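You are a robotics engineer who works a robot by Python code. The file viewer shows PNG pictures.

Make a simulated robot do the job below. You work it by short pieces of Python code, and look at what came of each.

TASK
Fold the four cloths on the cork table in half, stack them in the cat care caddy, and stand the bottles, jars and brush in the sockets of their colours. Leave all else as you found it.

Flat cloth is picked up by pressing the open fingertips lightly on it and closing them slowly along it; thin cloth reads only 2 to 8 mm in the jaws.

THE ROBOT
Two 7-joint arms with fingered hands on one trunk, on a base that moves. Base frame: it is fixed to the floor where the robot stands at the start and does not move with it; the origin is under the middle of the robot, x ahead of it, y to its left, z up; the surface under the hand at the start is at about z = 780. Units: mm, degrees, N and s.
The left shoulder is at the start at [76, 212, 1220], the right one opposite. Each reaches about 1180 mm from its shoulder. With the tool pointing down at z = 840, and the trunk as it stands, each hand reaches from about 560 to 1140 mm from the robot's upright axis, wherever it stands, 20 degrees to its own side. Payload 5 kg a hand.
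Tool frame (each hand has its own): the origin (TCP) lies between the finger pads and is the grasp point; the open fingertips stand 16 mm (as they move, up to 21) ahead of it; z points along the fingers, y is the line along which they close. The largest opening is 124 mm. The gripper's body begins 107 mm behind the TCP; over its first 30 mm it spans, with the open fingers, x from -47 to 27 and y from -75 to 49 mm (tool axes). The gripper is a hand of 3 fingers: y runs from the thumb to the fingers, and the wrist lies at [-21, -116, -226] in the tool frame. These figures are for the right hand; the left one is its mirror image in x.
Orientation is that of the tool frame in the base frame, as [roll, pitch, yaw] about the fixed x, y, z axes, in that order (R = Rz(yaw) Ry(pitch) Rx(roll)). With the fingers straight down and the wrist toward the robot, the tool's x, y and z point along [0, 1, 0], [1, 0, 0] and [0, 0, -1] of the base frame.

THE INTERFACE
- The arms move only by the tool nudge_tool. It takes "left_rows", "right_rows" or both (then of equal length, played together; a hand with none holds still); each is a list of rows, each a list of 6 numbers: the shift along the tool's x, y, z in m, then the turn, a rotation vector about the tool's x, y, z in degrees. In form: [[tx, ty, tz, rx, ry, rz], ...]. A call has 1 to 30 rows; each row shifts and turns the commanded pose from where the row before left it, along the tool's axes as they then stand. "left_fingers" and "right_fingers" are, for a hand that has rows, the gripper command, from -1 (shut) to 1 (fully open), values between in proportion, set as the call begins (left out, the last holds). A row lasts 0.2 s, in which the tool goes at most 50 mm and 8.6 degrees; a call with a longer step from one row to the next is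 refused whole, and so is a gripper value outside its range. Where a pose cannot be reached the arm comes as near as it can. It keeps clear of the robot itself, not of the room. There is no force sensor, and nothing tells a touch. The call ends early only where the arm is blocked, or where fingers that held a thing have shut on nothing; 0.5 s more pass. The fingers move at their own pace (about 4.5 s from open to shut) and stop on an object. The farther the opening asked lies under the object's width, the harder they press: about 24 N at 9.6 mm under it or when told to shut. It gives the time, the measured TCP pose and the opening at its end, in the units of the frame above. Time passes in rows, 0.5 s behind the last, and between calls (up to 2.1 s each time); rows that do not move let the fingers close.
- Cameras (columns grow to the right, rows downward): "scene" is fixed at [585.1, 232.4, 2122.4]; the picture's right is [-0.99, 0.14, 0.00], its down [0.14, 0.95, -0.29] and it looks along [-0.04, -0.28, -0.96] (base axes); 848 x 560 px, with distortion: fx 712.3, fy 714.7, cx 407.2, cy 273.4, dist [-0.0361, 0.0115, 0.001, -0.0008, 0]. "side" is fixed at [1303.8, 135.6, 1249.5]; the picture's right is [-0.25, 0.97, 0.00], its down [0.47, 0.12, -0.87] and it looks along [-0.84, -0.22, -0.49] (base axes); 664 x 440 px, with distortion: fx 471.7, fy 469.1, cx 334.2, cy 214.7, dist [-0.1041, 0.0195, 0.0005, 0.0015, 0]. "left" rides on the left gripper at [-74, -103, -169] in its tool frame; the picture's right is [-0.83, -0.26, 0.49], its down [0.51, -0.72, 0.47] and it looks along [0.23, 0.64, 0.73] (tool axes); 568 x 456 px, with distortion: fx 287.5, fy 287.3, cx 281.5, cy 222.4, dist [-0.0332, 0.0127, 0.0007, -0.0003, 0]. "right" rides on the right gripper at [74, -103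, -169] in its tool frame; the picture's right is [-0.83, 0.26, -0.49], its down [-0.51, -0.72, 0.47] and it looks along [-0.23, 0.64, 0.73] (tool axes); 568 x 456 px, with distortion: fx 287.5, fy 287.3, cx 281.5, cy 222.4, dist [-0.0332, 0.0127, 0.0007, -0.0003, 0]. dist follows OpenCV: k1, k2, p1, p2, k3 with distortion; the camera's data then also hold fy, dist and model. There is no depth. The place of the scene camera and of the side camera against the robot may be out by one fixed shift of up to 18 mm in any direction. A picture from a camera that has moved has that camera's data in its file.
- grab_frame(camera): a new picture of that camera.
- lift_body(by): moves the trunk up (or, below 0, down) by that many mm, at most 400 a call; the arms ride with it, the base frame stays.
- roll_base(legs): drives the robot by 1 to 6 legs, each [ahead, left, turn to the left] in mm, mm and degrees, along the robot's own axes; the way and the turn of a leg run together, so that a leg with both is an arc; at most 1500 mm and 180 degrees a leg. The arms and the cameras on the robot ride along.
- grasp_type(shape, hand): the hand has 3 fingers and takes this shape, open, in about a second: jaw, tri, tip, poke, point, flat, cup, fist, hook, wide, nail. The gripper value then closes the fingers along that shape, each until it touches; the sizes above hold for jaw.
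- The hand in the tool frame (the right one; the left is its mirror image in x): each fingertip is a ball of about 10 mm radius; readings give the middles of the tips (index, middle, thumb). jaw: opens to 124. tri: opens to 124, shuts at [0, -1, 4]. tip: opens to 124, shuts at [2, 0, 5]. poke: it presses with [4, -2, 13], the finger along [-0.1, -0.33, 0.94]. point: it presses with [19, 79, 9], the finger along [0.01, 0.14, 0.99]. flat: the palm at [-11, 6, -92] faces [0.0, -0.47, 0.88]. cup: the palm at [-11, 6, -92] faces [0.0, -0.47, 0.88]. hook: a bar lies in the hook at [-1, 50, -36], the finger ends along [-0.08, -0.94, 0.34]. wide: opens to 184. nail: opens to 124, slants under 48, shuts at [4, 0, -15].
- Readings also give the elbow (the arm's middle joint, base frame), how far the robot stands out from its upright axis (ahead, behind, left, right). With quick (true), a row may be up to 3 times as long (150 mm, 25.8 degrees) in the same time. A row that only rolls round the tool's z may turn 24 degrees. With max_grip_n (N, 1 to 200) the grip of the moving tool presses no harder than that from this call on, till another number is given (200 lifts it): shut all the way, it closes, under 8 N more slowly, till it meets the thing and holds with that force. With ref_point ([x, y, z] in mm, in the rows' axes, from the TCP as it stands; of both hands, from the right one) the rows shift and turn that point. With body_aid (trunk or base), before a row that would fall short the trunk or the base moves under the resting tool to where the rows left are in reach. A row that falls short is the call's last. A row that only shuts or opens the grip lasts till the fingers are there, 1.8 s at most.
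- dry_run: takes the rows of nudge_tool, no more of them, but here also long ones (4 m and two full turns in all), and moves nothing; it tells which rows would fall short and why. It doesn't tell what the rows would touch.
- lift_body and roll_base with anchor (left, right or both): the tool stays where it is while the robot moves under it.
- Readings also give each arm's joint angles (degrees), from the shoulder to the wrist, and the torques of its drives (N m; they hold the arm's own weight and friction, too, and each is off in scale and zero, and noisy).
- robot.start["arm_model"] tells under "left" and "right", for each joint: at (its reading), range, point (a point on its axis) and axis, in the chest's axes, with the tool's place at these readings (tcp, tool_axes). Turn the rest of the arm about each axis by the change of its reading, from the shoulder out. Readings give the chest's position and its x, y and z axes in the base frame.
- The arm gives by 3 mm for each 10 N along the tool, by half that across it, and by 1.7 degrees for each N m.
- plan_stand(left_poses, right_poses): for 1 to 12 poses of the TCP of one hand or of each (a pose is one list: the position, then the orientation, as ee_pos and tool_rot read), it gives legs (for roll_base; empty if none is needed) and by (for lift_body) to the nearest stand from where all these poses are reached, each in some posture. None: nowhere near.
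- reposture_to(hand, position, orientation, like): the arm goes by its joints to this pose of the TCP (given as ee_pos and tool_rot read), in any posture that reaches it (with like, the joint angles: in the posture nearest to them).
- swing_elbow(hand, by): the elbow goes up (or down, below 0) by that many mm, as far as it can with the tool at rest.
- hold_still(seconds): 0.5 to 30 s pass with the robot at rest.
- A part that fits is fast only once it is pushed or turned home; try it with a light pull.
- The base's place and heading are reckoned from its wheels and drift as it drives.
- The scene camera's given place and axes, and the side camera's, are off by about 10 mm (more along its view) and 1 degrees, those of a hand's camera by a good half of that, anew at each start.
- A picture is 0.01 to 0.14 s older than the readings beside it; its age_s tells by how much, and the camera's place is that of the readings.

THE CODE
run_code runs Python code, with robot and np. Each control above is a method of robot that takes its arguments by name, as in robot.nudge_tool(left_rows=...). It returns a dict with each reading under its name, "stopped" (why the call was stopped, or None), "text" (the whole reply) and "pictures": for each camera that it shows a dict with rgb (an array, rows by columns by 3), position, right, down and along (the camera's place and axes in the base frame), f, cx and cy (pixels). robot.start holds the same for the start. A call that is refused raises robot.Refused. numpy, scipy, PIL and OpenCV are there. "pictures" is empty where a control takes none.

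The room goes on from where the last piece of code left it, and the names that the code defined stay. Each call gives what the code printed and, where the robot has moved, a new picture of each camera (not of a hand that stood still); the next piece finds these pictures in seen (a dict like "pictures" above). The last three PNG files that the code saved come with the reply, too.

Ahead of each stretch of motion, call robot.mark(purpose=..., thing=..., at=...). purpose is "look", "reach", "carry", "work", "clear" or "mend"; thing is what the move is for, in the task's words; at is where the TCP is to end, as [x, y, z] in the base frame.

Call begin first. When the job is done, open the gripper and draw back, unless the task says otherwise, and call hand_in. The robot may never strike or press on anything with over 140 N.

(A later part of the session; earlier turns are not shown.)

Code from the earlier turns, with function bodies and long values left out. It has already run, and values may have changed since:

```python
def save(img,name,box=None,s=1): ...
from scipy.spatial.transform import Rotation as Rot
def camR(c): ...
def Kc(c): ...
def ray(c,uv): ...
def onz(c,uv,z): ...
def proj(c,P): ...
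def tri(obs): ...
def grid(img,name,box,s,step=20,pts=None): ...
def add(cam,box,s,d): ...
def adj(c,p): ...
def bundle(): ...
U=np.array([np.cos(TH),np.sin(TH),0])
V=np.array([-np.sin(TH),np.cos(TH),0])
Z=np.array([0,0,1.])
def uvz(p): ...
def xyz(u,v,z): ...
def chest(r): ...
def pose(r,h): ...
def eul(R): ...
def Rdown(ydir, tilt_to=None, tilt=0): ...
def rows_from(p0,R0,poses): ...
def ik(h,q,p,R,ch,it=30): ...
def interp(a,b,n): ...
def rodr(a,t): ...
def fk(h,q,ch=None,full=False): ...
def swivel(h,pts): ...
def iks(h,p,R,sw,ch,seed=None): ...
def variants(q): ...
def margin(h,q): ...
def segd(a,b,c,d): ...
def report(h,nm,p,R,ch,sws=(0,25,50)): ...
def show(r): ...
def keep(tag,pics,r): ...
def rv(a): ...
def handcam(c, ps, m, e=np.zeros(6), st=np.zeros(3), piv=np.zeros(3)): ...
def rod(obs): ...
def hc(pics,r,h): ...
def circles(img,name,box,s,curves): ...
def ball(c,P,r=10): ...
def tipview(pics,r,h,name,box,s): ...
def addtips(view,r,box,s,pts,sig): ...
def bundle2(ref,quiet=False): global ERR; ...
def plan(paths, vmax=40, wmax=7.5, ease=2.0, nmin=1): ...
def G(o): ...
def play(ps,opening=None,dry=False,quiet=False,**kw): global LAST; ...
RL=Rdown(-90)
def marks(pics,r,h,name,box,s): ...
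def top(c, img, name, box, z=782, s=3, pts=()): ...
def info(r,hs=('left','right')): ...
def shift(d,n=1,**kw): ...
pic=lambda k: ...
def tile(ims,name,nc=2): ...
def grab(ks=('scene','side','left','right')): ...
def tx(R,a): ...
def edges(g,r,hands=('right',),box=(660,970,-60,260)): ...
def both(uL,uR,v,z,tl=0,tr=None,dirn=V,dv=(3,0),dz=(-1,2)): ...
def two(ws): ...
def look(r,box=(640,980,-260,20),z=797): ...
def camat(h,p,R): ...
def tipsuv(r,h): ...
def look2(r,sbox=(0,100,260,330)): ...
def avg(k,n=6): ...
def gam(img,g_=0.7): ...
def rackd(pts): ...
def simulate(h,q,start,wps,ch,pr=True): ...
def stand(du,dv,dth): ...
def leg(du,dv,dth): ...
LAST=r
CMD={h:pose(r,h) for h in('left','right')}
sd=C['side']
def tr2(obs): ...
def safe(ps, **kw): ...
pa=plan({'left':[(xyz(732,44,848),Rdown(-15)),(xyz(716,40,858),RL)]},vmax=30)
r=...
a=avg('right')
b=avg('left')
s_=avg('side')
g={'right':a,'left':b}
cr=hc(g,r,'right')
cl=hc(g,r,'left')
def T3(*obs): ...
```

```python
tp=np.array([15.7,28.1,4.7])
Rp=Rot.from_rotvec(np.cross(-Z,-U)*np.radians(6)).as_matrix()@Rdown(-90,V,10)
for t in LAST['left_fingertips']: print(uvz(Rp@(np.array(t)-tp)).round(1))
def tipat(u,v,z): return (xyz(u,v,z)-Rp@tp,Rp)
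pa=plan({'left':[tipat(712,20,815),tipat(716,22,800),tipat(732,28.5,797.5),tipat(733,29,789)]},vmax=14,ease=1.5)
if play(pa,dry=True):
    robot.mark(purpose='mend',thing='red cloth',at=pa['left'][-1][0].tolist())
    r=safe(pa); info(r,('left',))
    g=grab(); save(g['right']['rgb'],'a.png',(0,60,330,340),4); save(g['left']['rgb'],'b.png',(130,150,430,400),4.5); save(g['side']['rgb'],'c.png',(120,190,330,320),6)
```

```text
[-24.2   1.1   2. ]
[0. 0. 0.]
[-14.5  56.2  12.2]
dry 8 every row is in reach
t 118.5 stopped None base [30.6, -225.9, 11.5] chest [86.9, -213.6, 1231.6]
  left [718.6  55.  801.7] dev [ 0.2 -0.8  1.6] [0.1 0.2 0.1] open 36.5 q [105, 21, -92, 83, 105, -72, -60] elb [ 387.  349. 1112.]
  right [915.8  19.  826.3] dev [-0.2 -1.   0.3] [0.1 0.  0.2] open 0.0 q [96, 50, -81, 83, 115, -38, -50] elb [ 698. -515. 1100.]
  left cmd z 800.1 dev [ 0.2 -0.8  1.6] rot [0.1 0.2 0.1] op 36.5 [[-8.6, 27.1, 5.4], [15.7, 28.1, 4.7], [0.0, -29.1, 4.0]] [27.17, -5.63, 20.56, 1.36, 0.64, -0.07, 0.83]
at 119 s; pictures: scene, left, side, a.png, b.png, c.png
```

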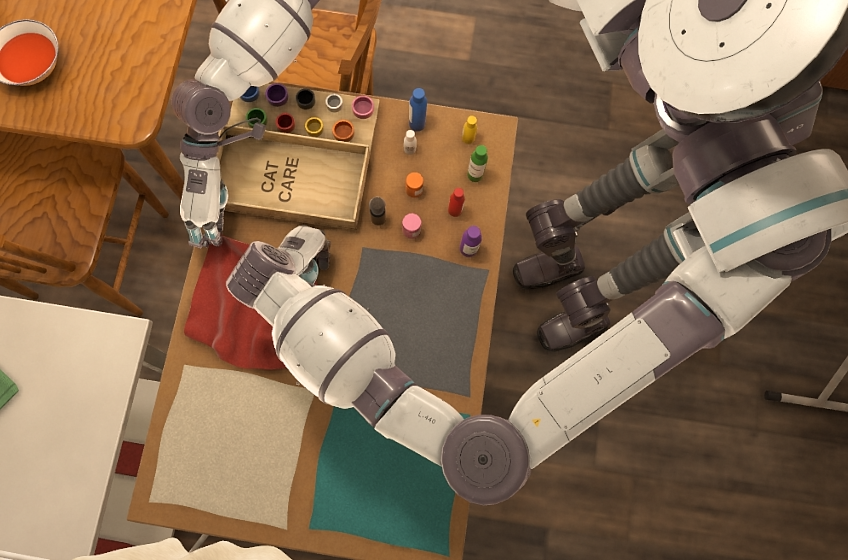

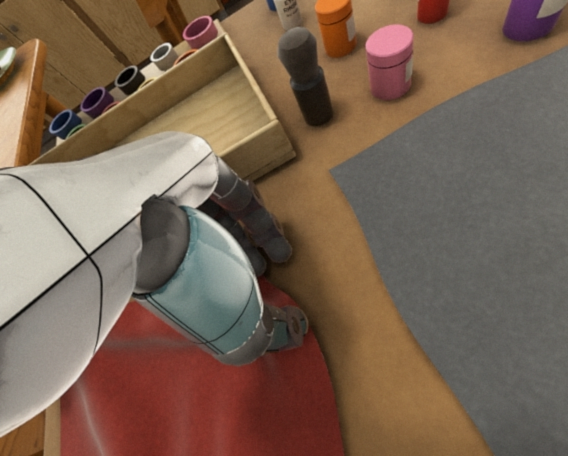

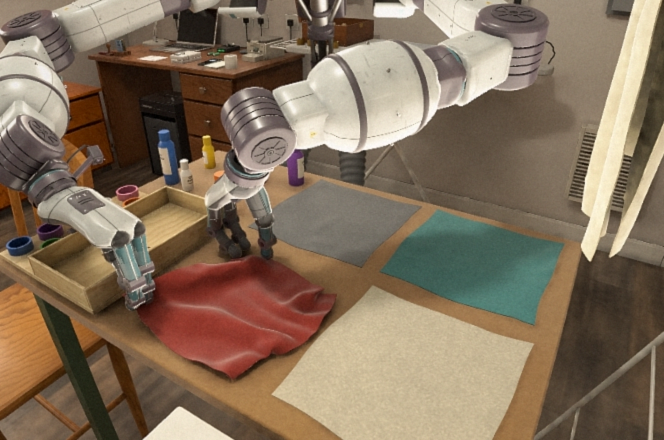

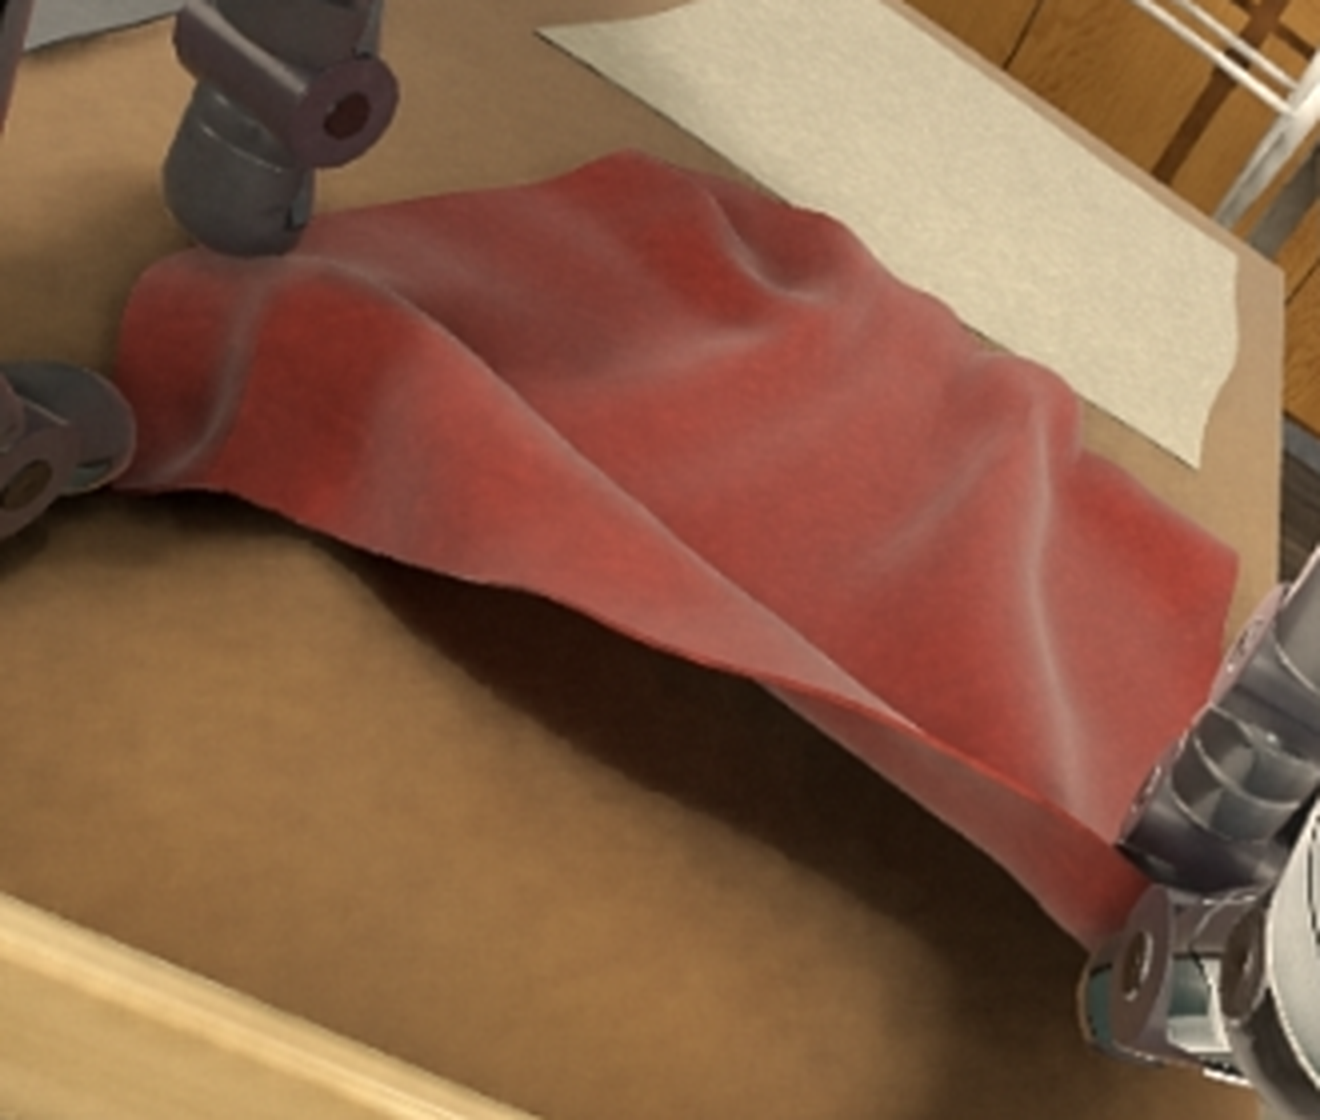

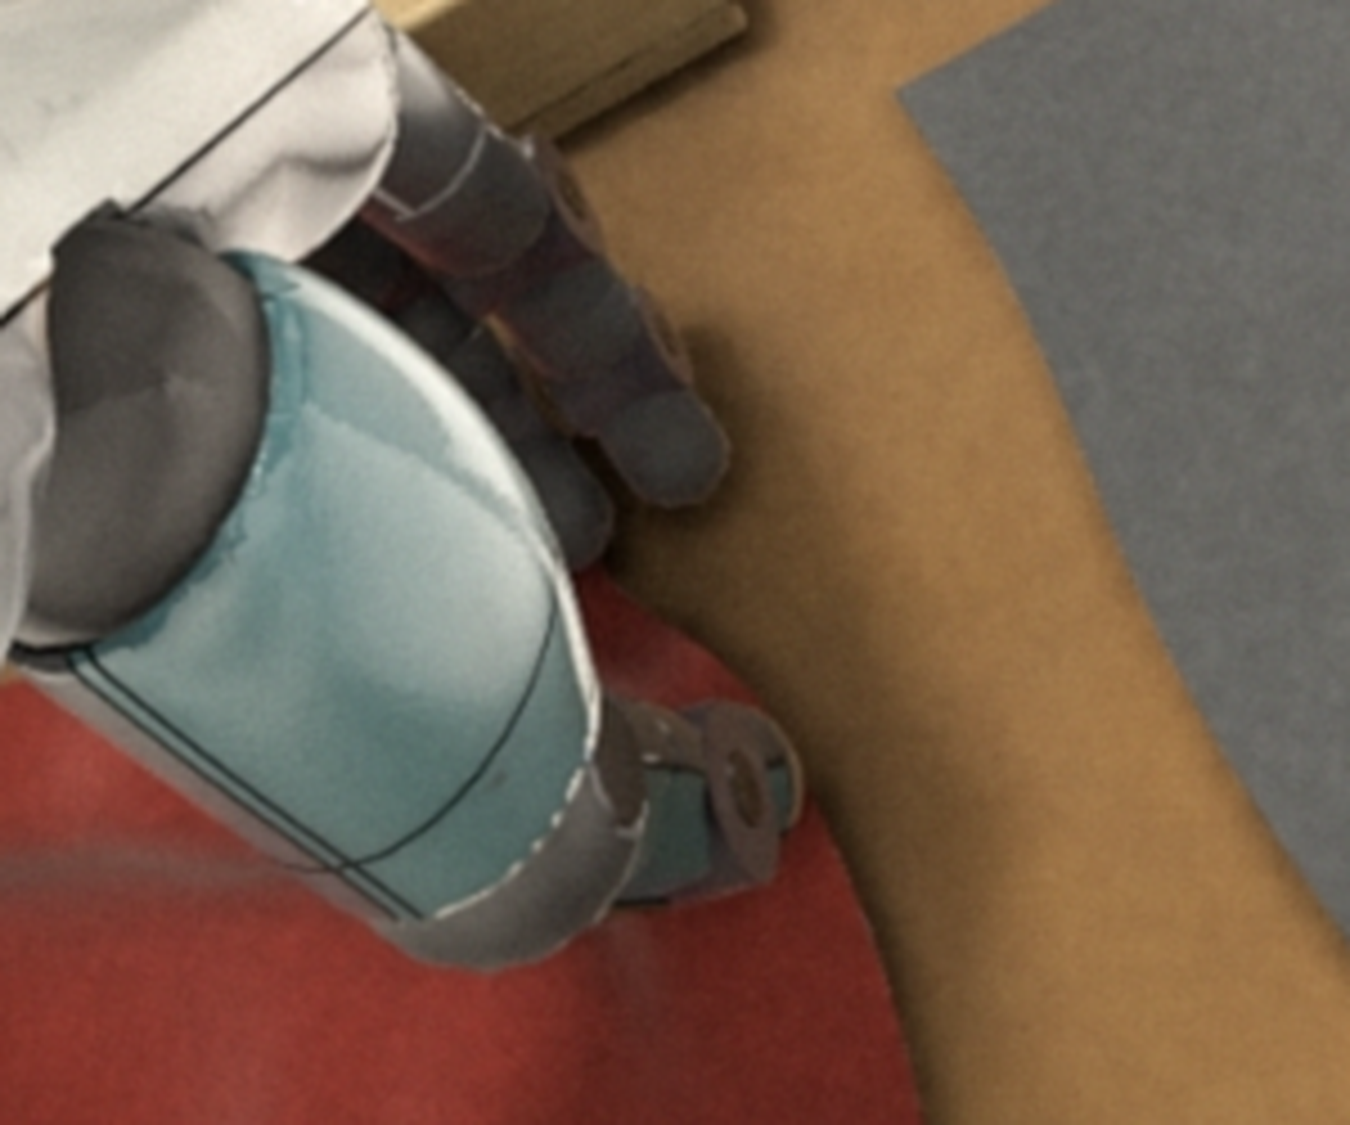

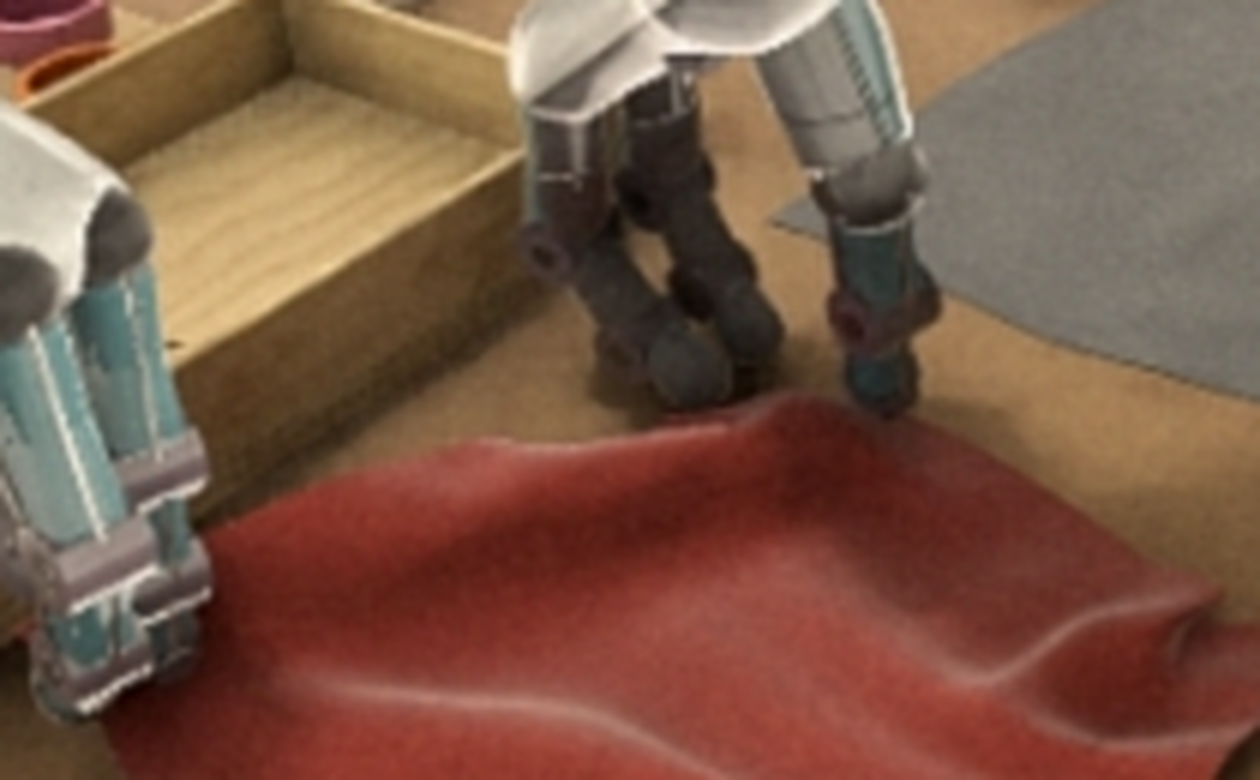

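```python
pa=plan({'left':[tipat(727,26,788),tipat(697,9,788)]},vmax=8,ease=1)
robot.mark(purpose='mend',thing='red cloth',at=pa['left'][-1][0].tolist())
r=safe(pa); info(r)
g=grab(); save(g['right']['rgb'],'a.png',(0,60,330,340),4); save(g['left']['rgb'],'b.png',(130,150,430,400),4.5); save(g['side']['rgb'],'c.png',(120,190,350,390),6)
```

```text
t 120.4 stopped None base [30.6, -225.9, 11.5] chest [86.9, -213.4, 1232.1]
  left [683.5  36.4 800.8] dev [1.1 0.6 1.7] [-0.   0.4 -0.3] open 36.5 q [105, 24, -93, 90, 103, -69, -55] elb [ 372.  364. 1113.]
  right [915.7  19.3 825.9] dev [-0.3 -0.7 -0.1] [0.1 0.1 0.2] open 0.0 q [96, 50, -81, 83, 115, -38, -50] elb [ 698. -514. 1100.]
  left cmd z 799.1 dev [1.1 0.6 1.7] rot [-0.   0.4 -0.3] op 36.5 [[-8.6, 27.1, 5.4], [15.0, 27.0, 4.0], [0.0, -29.1, 4.0]] [24.48, -7.23, 19.78, 2.95, 1.3, -0.19, 0.76]
  right cmd z 826.0 dev [-0.3 -0.7 -0.1] rot [0.1 0.1 0.2] op 0.0 [[4.2, 7.7, 4.9], [-16.3, 1.9, 4.3], [-1.5, -7.0, 4.9]] [37.16, 8.72, 16.96, 5.73, 0.83, 0.96, 0.2]
at 121 s; pictures: scene, left, side, a.png, b.png, c.png
```

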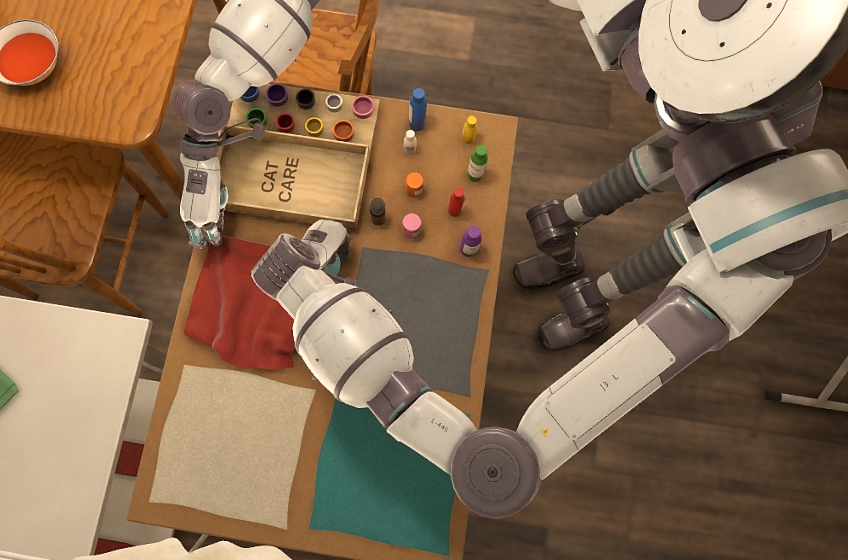

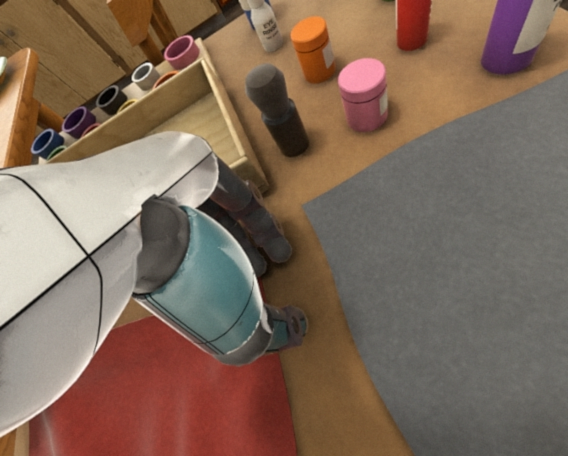

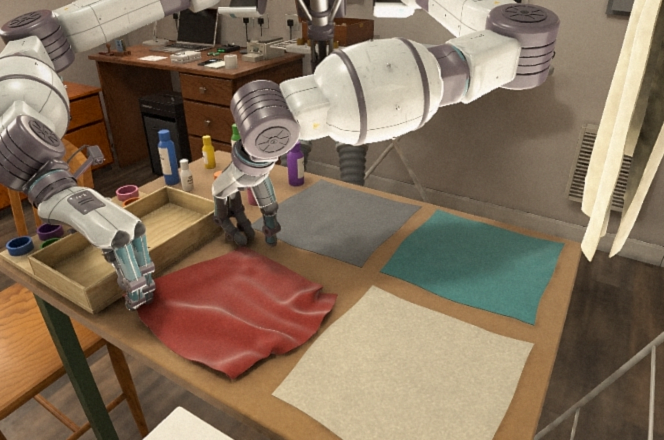

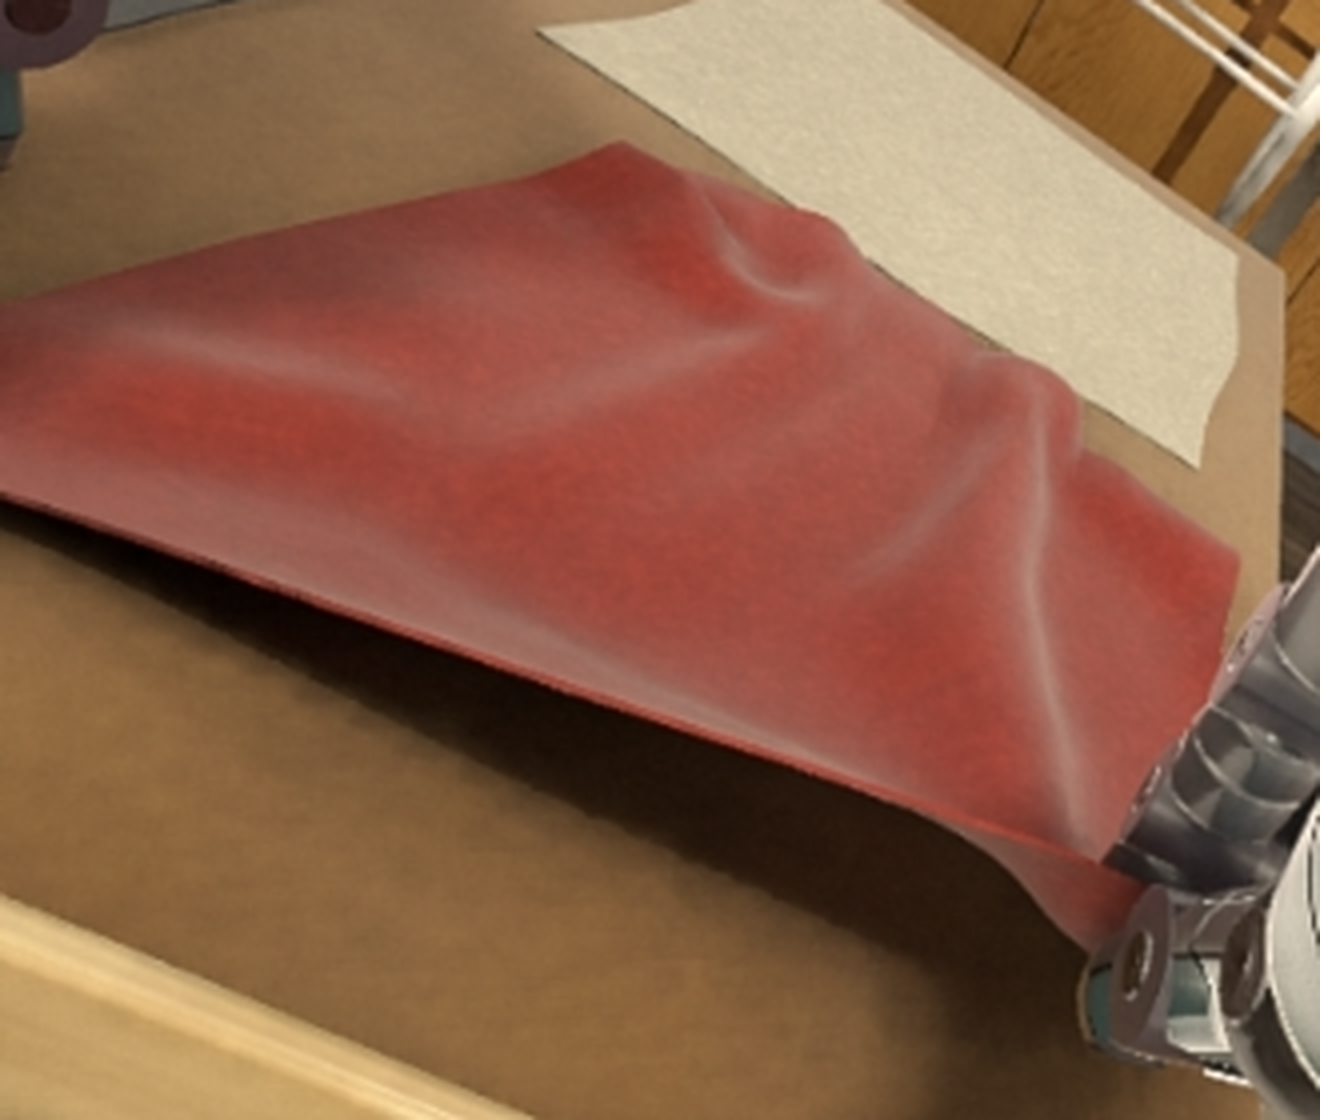

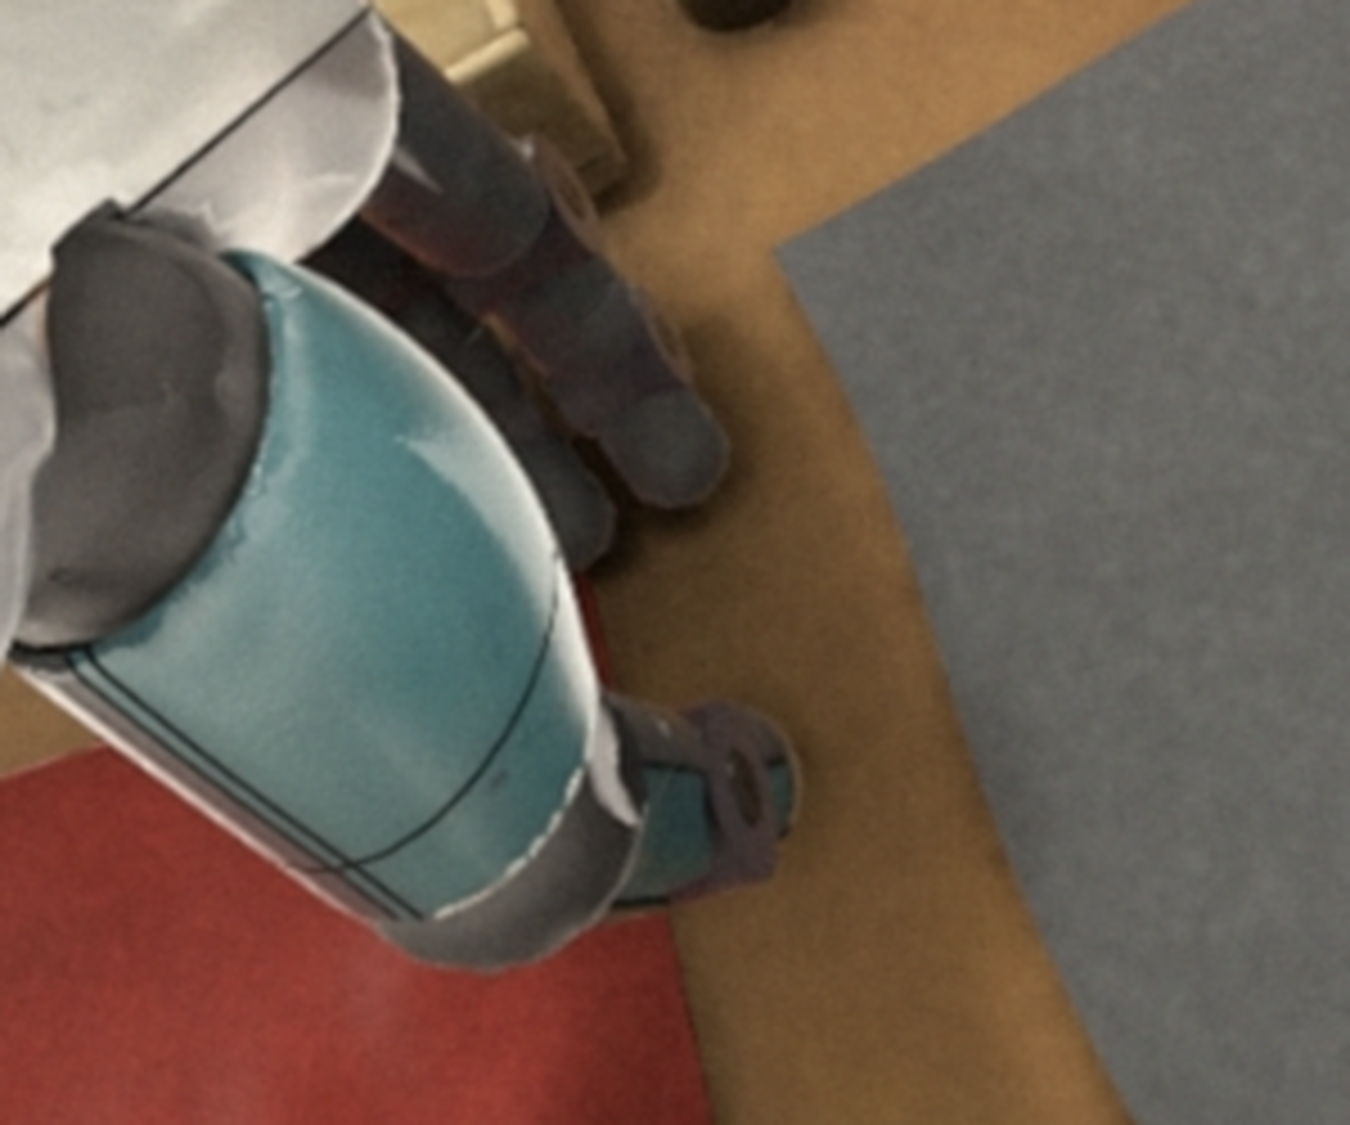

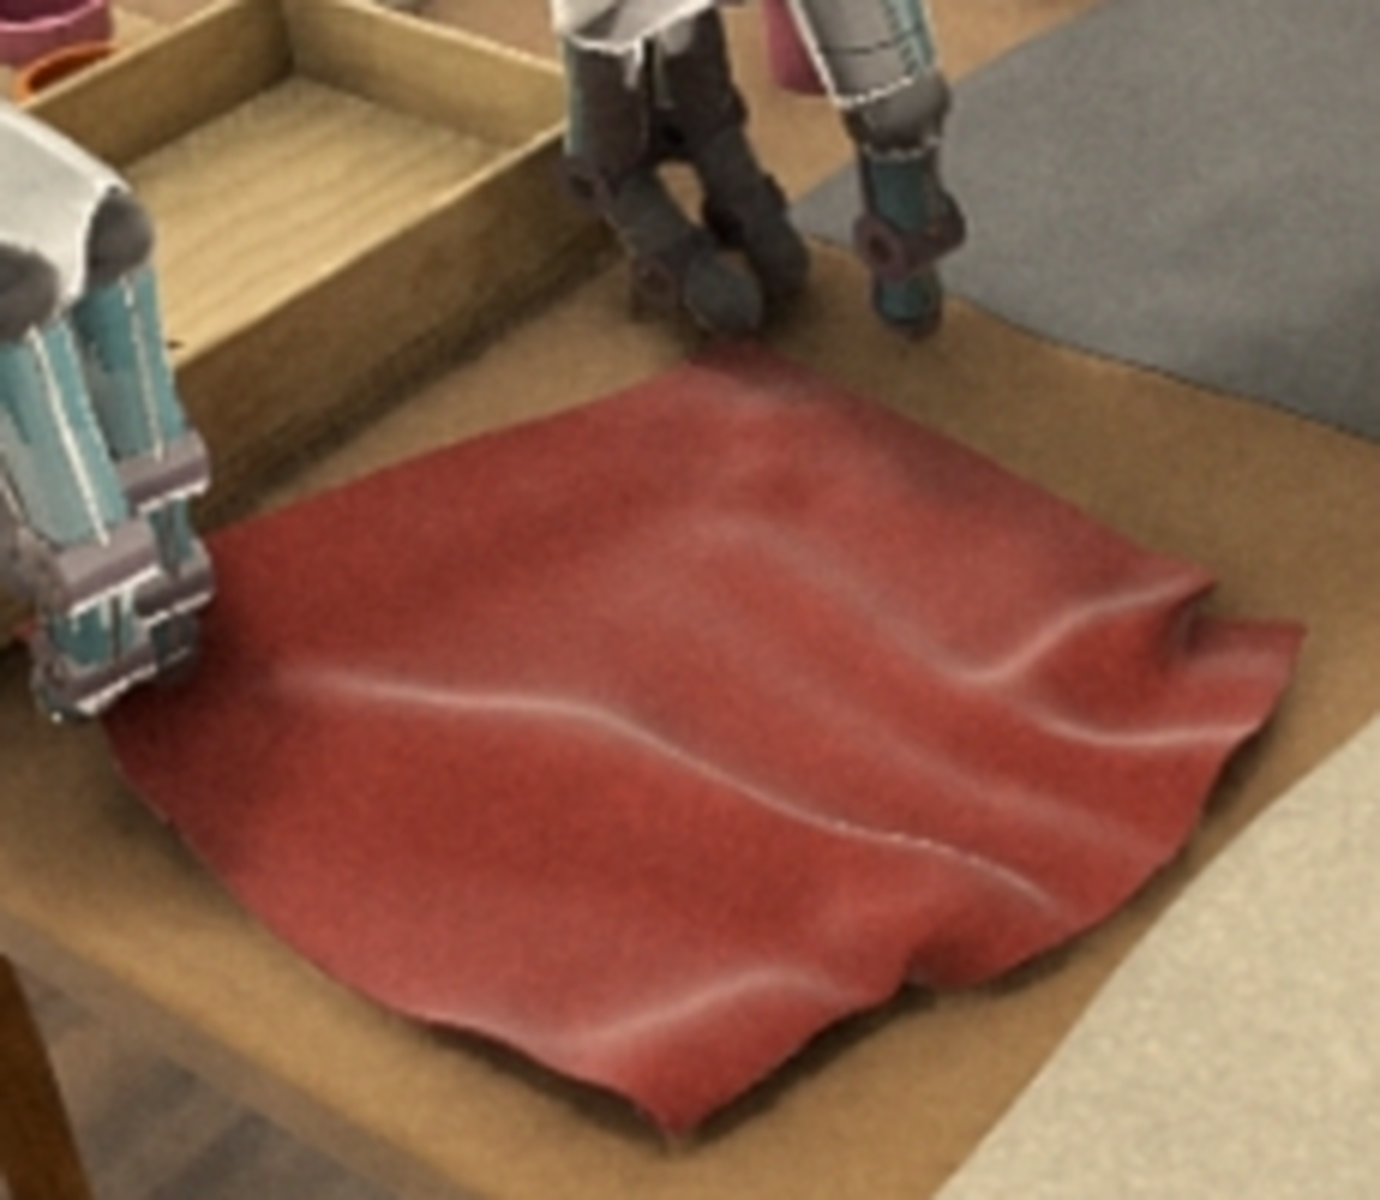

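```python
g={k:avg(k,4) for k in ('scene','side','left','right')}
edges(g,r,('right','left'))
tile([top(sd,g['side']['rgb'],None,(670,800,-20,110),z=784,s=5),top(hc(g,r,'left'),g['left']['rgb'],None,(670,800,-20,110),z=784,s=5)],'a.png')
```

```text
at 121 s; pictures: b.png, a.png
```

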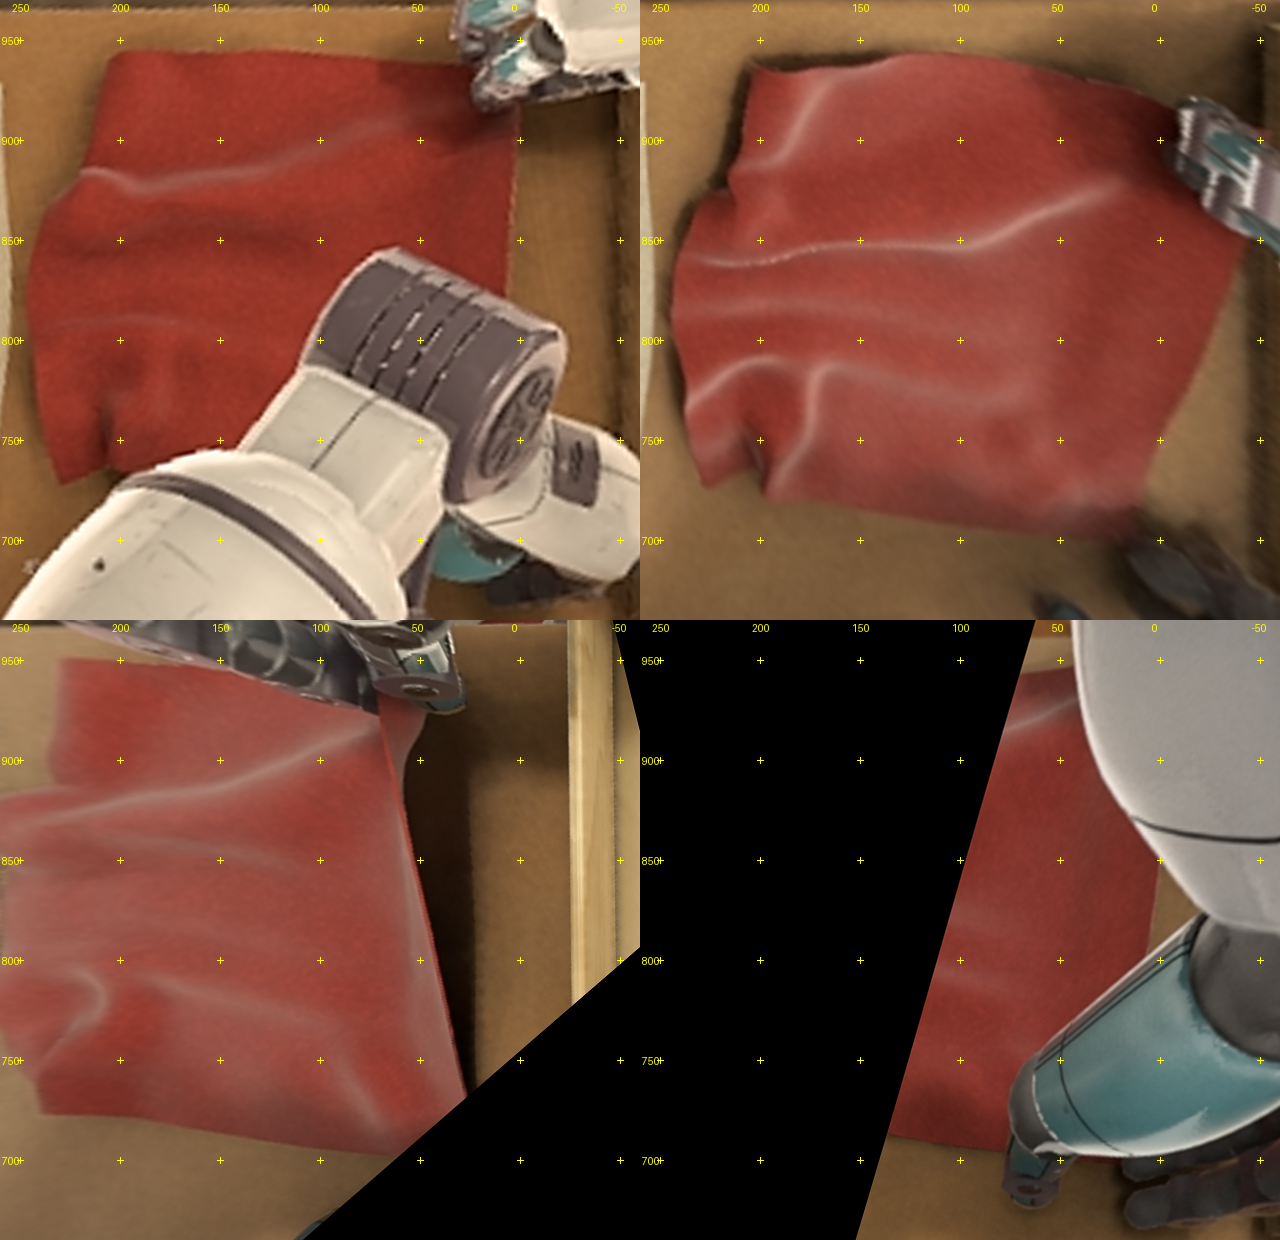

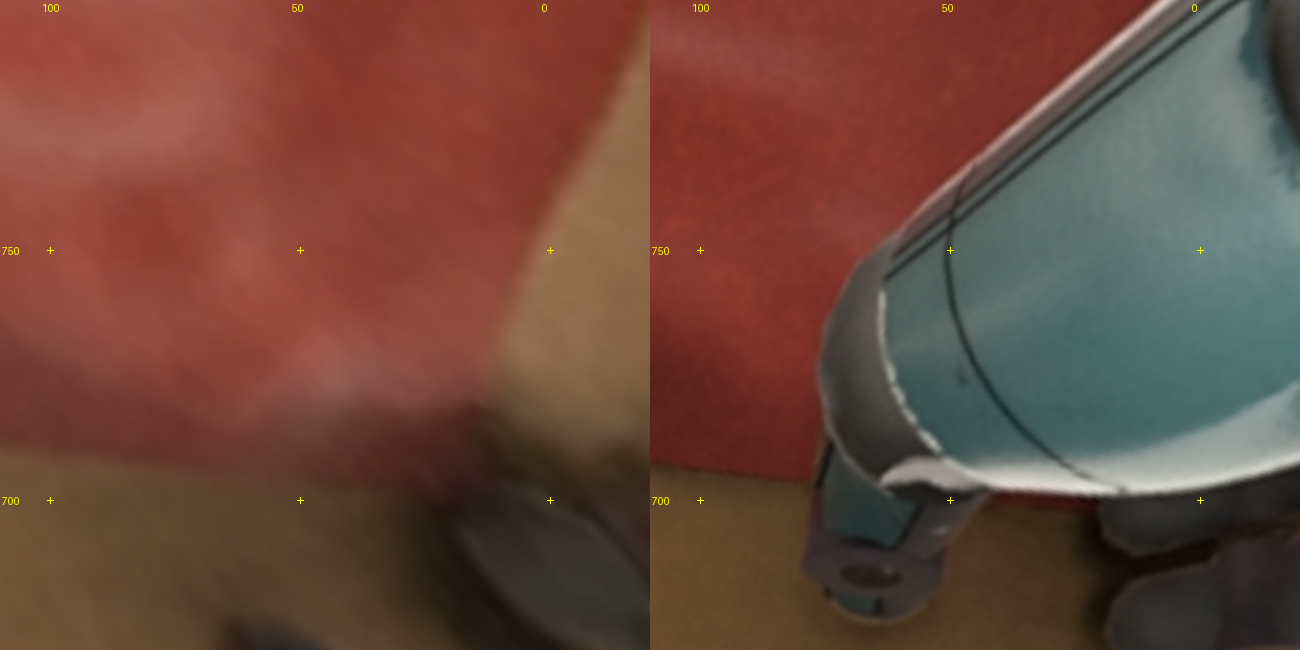

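```python
RLp=tx(RL,-0.2)
pa=plan({'left':[(xyz(688,38,816),Rp),(xyz(718,47,815),RLp),(xyz(719,47,792.5),RLp)],
         'right':[CMD['right'],(xyz(914,20,820),CMD['right'][1]),(xyz(913,20,818),CMD['right'][1])]},vmax=14,ease=1.5)
robot.mark(purpose='reach',thing='red cloth',at=xyz(719,47,792.5).tolist())
r=safe(pa,opening={'left':28}); info(r)
g=grab(); save(g['right']['rgb'],'a.png',(0,60,330,340),4); save(g['left']['rgb'],'b.png',(130,150,430,400),4.5); save(g['side']['rgb'],'c.png',(120,190,350,390),6)
```

```text
t 122.6 stopped None base [30.5, -225.9, 11.5] chest [86.1, -213.4, 1232.4]
  left [719.4  46.5 796.1] dev [ 0.4 -0.5  3.6] [-0.1  0.2  0. ] open 28.9 q [100, 25, -88, 86, 108, -65, -67] elb [ 353.  369. 1085.]
  right [912.3  19.5 818.4] dev [-0.7 -0.5  0.4] [0.1 0.1 0.2] open 0.0 q [95, 50, -81, 83, 114, -38, -50] elb [ 697. -513. 1096.]
  left cmd z 792.5 dev [ 0.4 -0.5  3.6] rot [-0.1  0.2  0. ] op 28.9 [[-8.4, 24.1, 4.8], [14.7, 22.7, 4.0], [-0.2, -23.3, 3.2]] [25.0, -4.18, 18.41, 1.11, 0.07, 0.25, 0.65]
  right cmd z 818.0 dev [-0.7 -0.5  0.4] rot [0.1 0.1 0.2] op 0.0 [[4.2, 7.7, 4.9], [-16.3, 1.9, 4.3], [-1.5, -7.0, 4.9]] [36.2, 7.76, 16.84, 5.78, 0.84, 0.9, 0.21]
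at 123 s; pictures: scene, right, left, side, a.png, b.png, c.png
```

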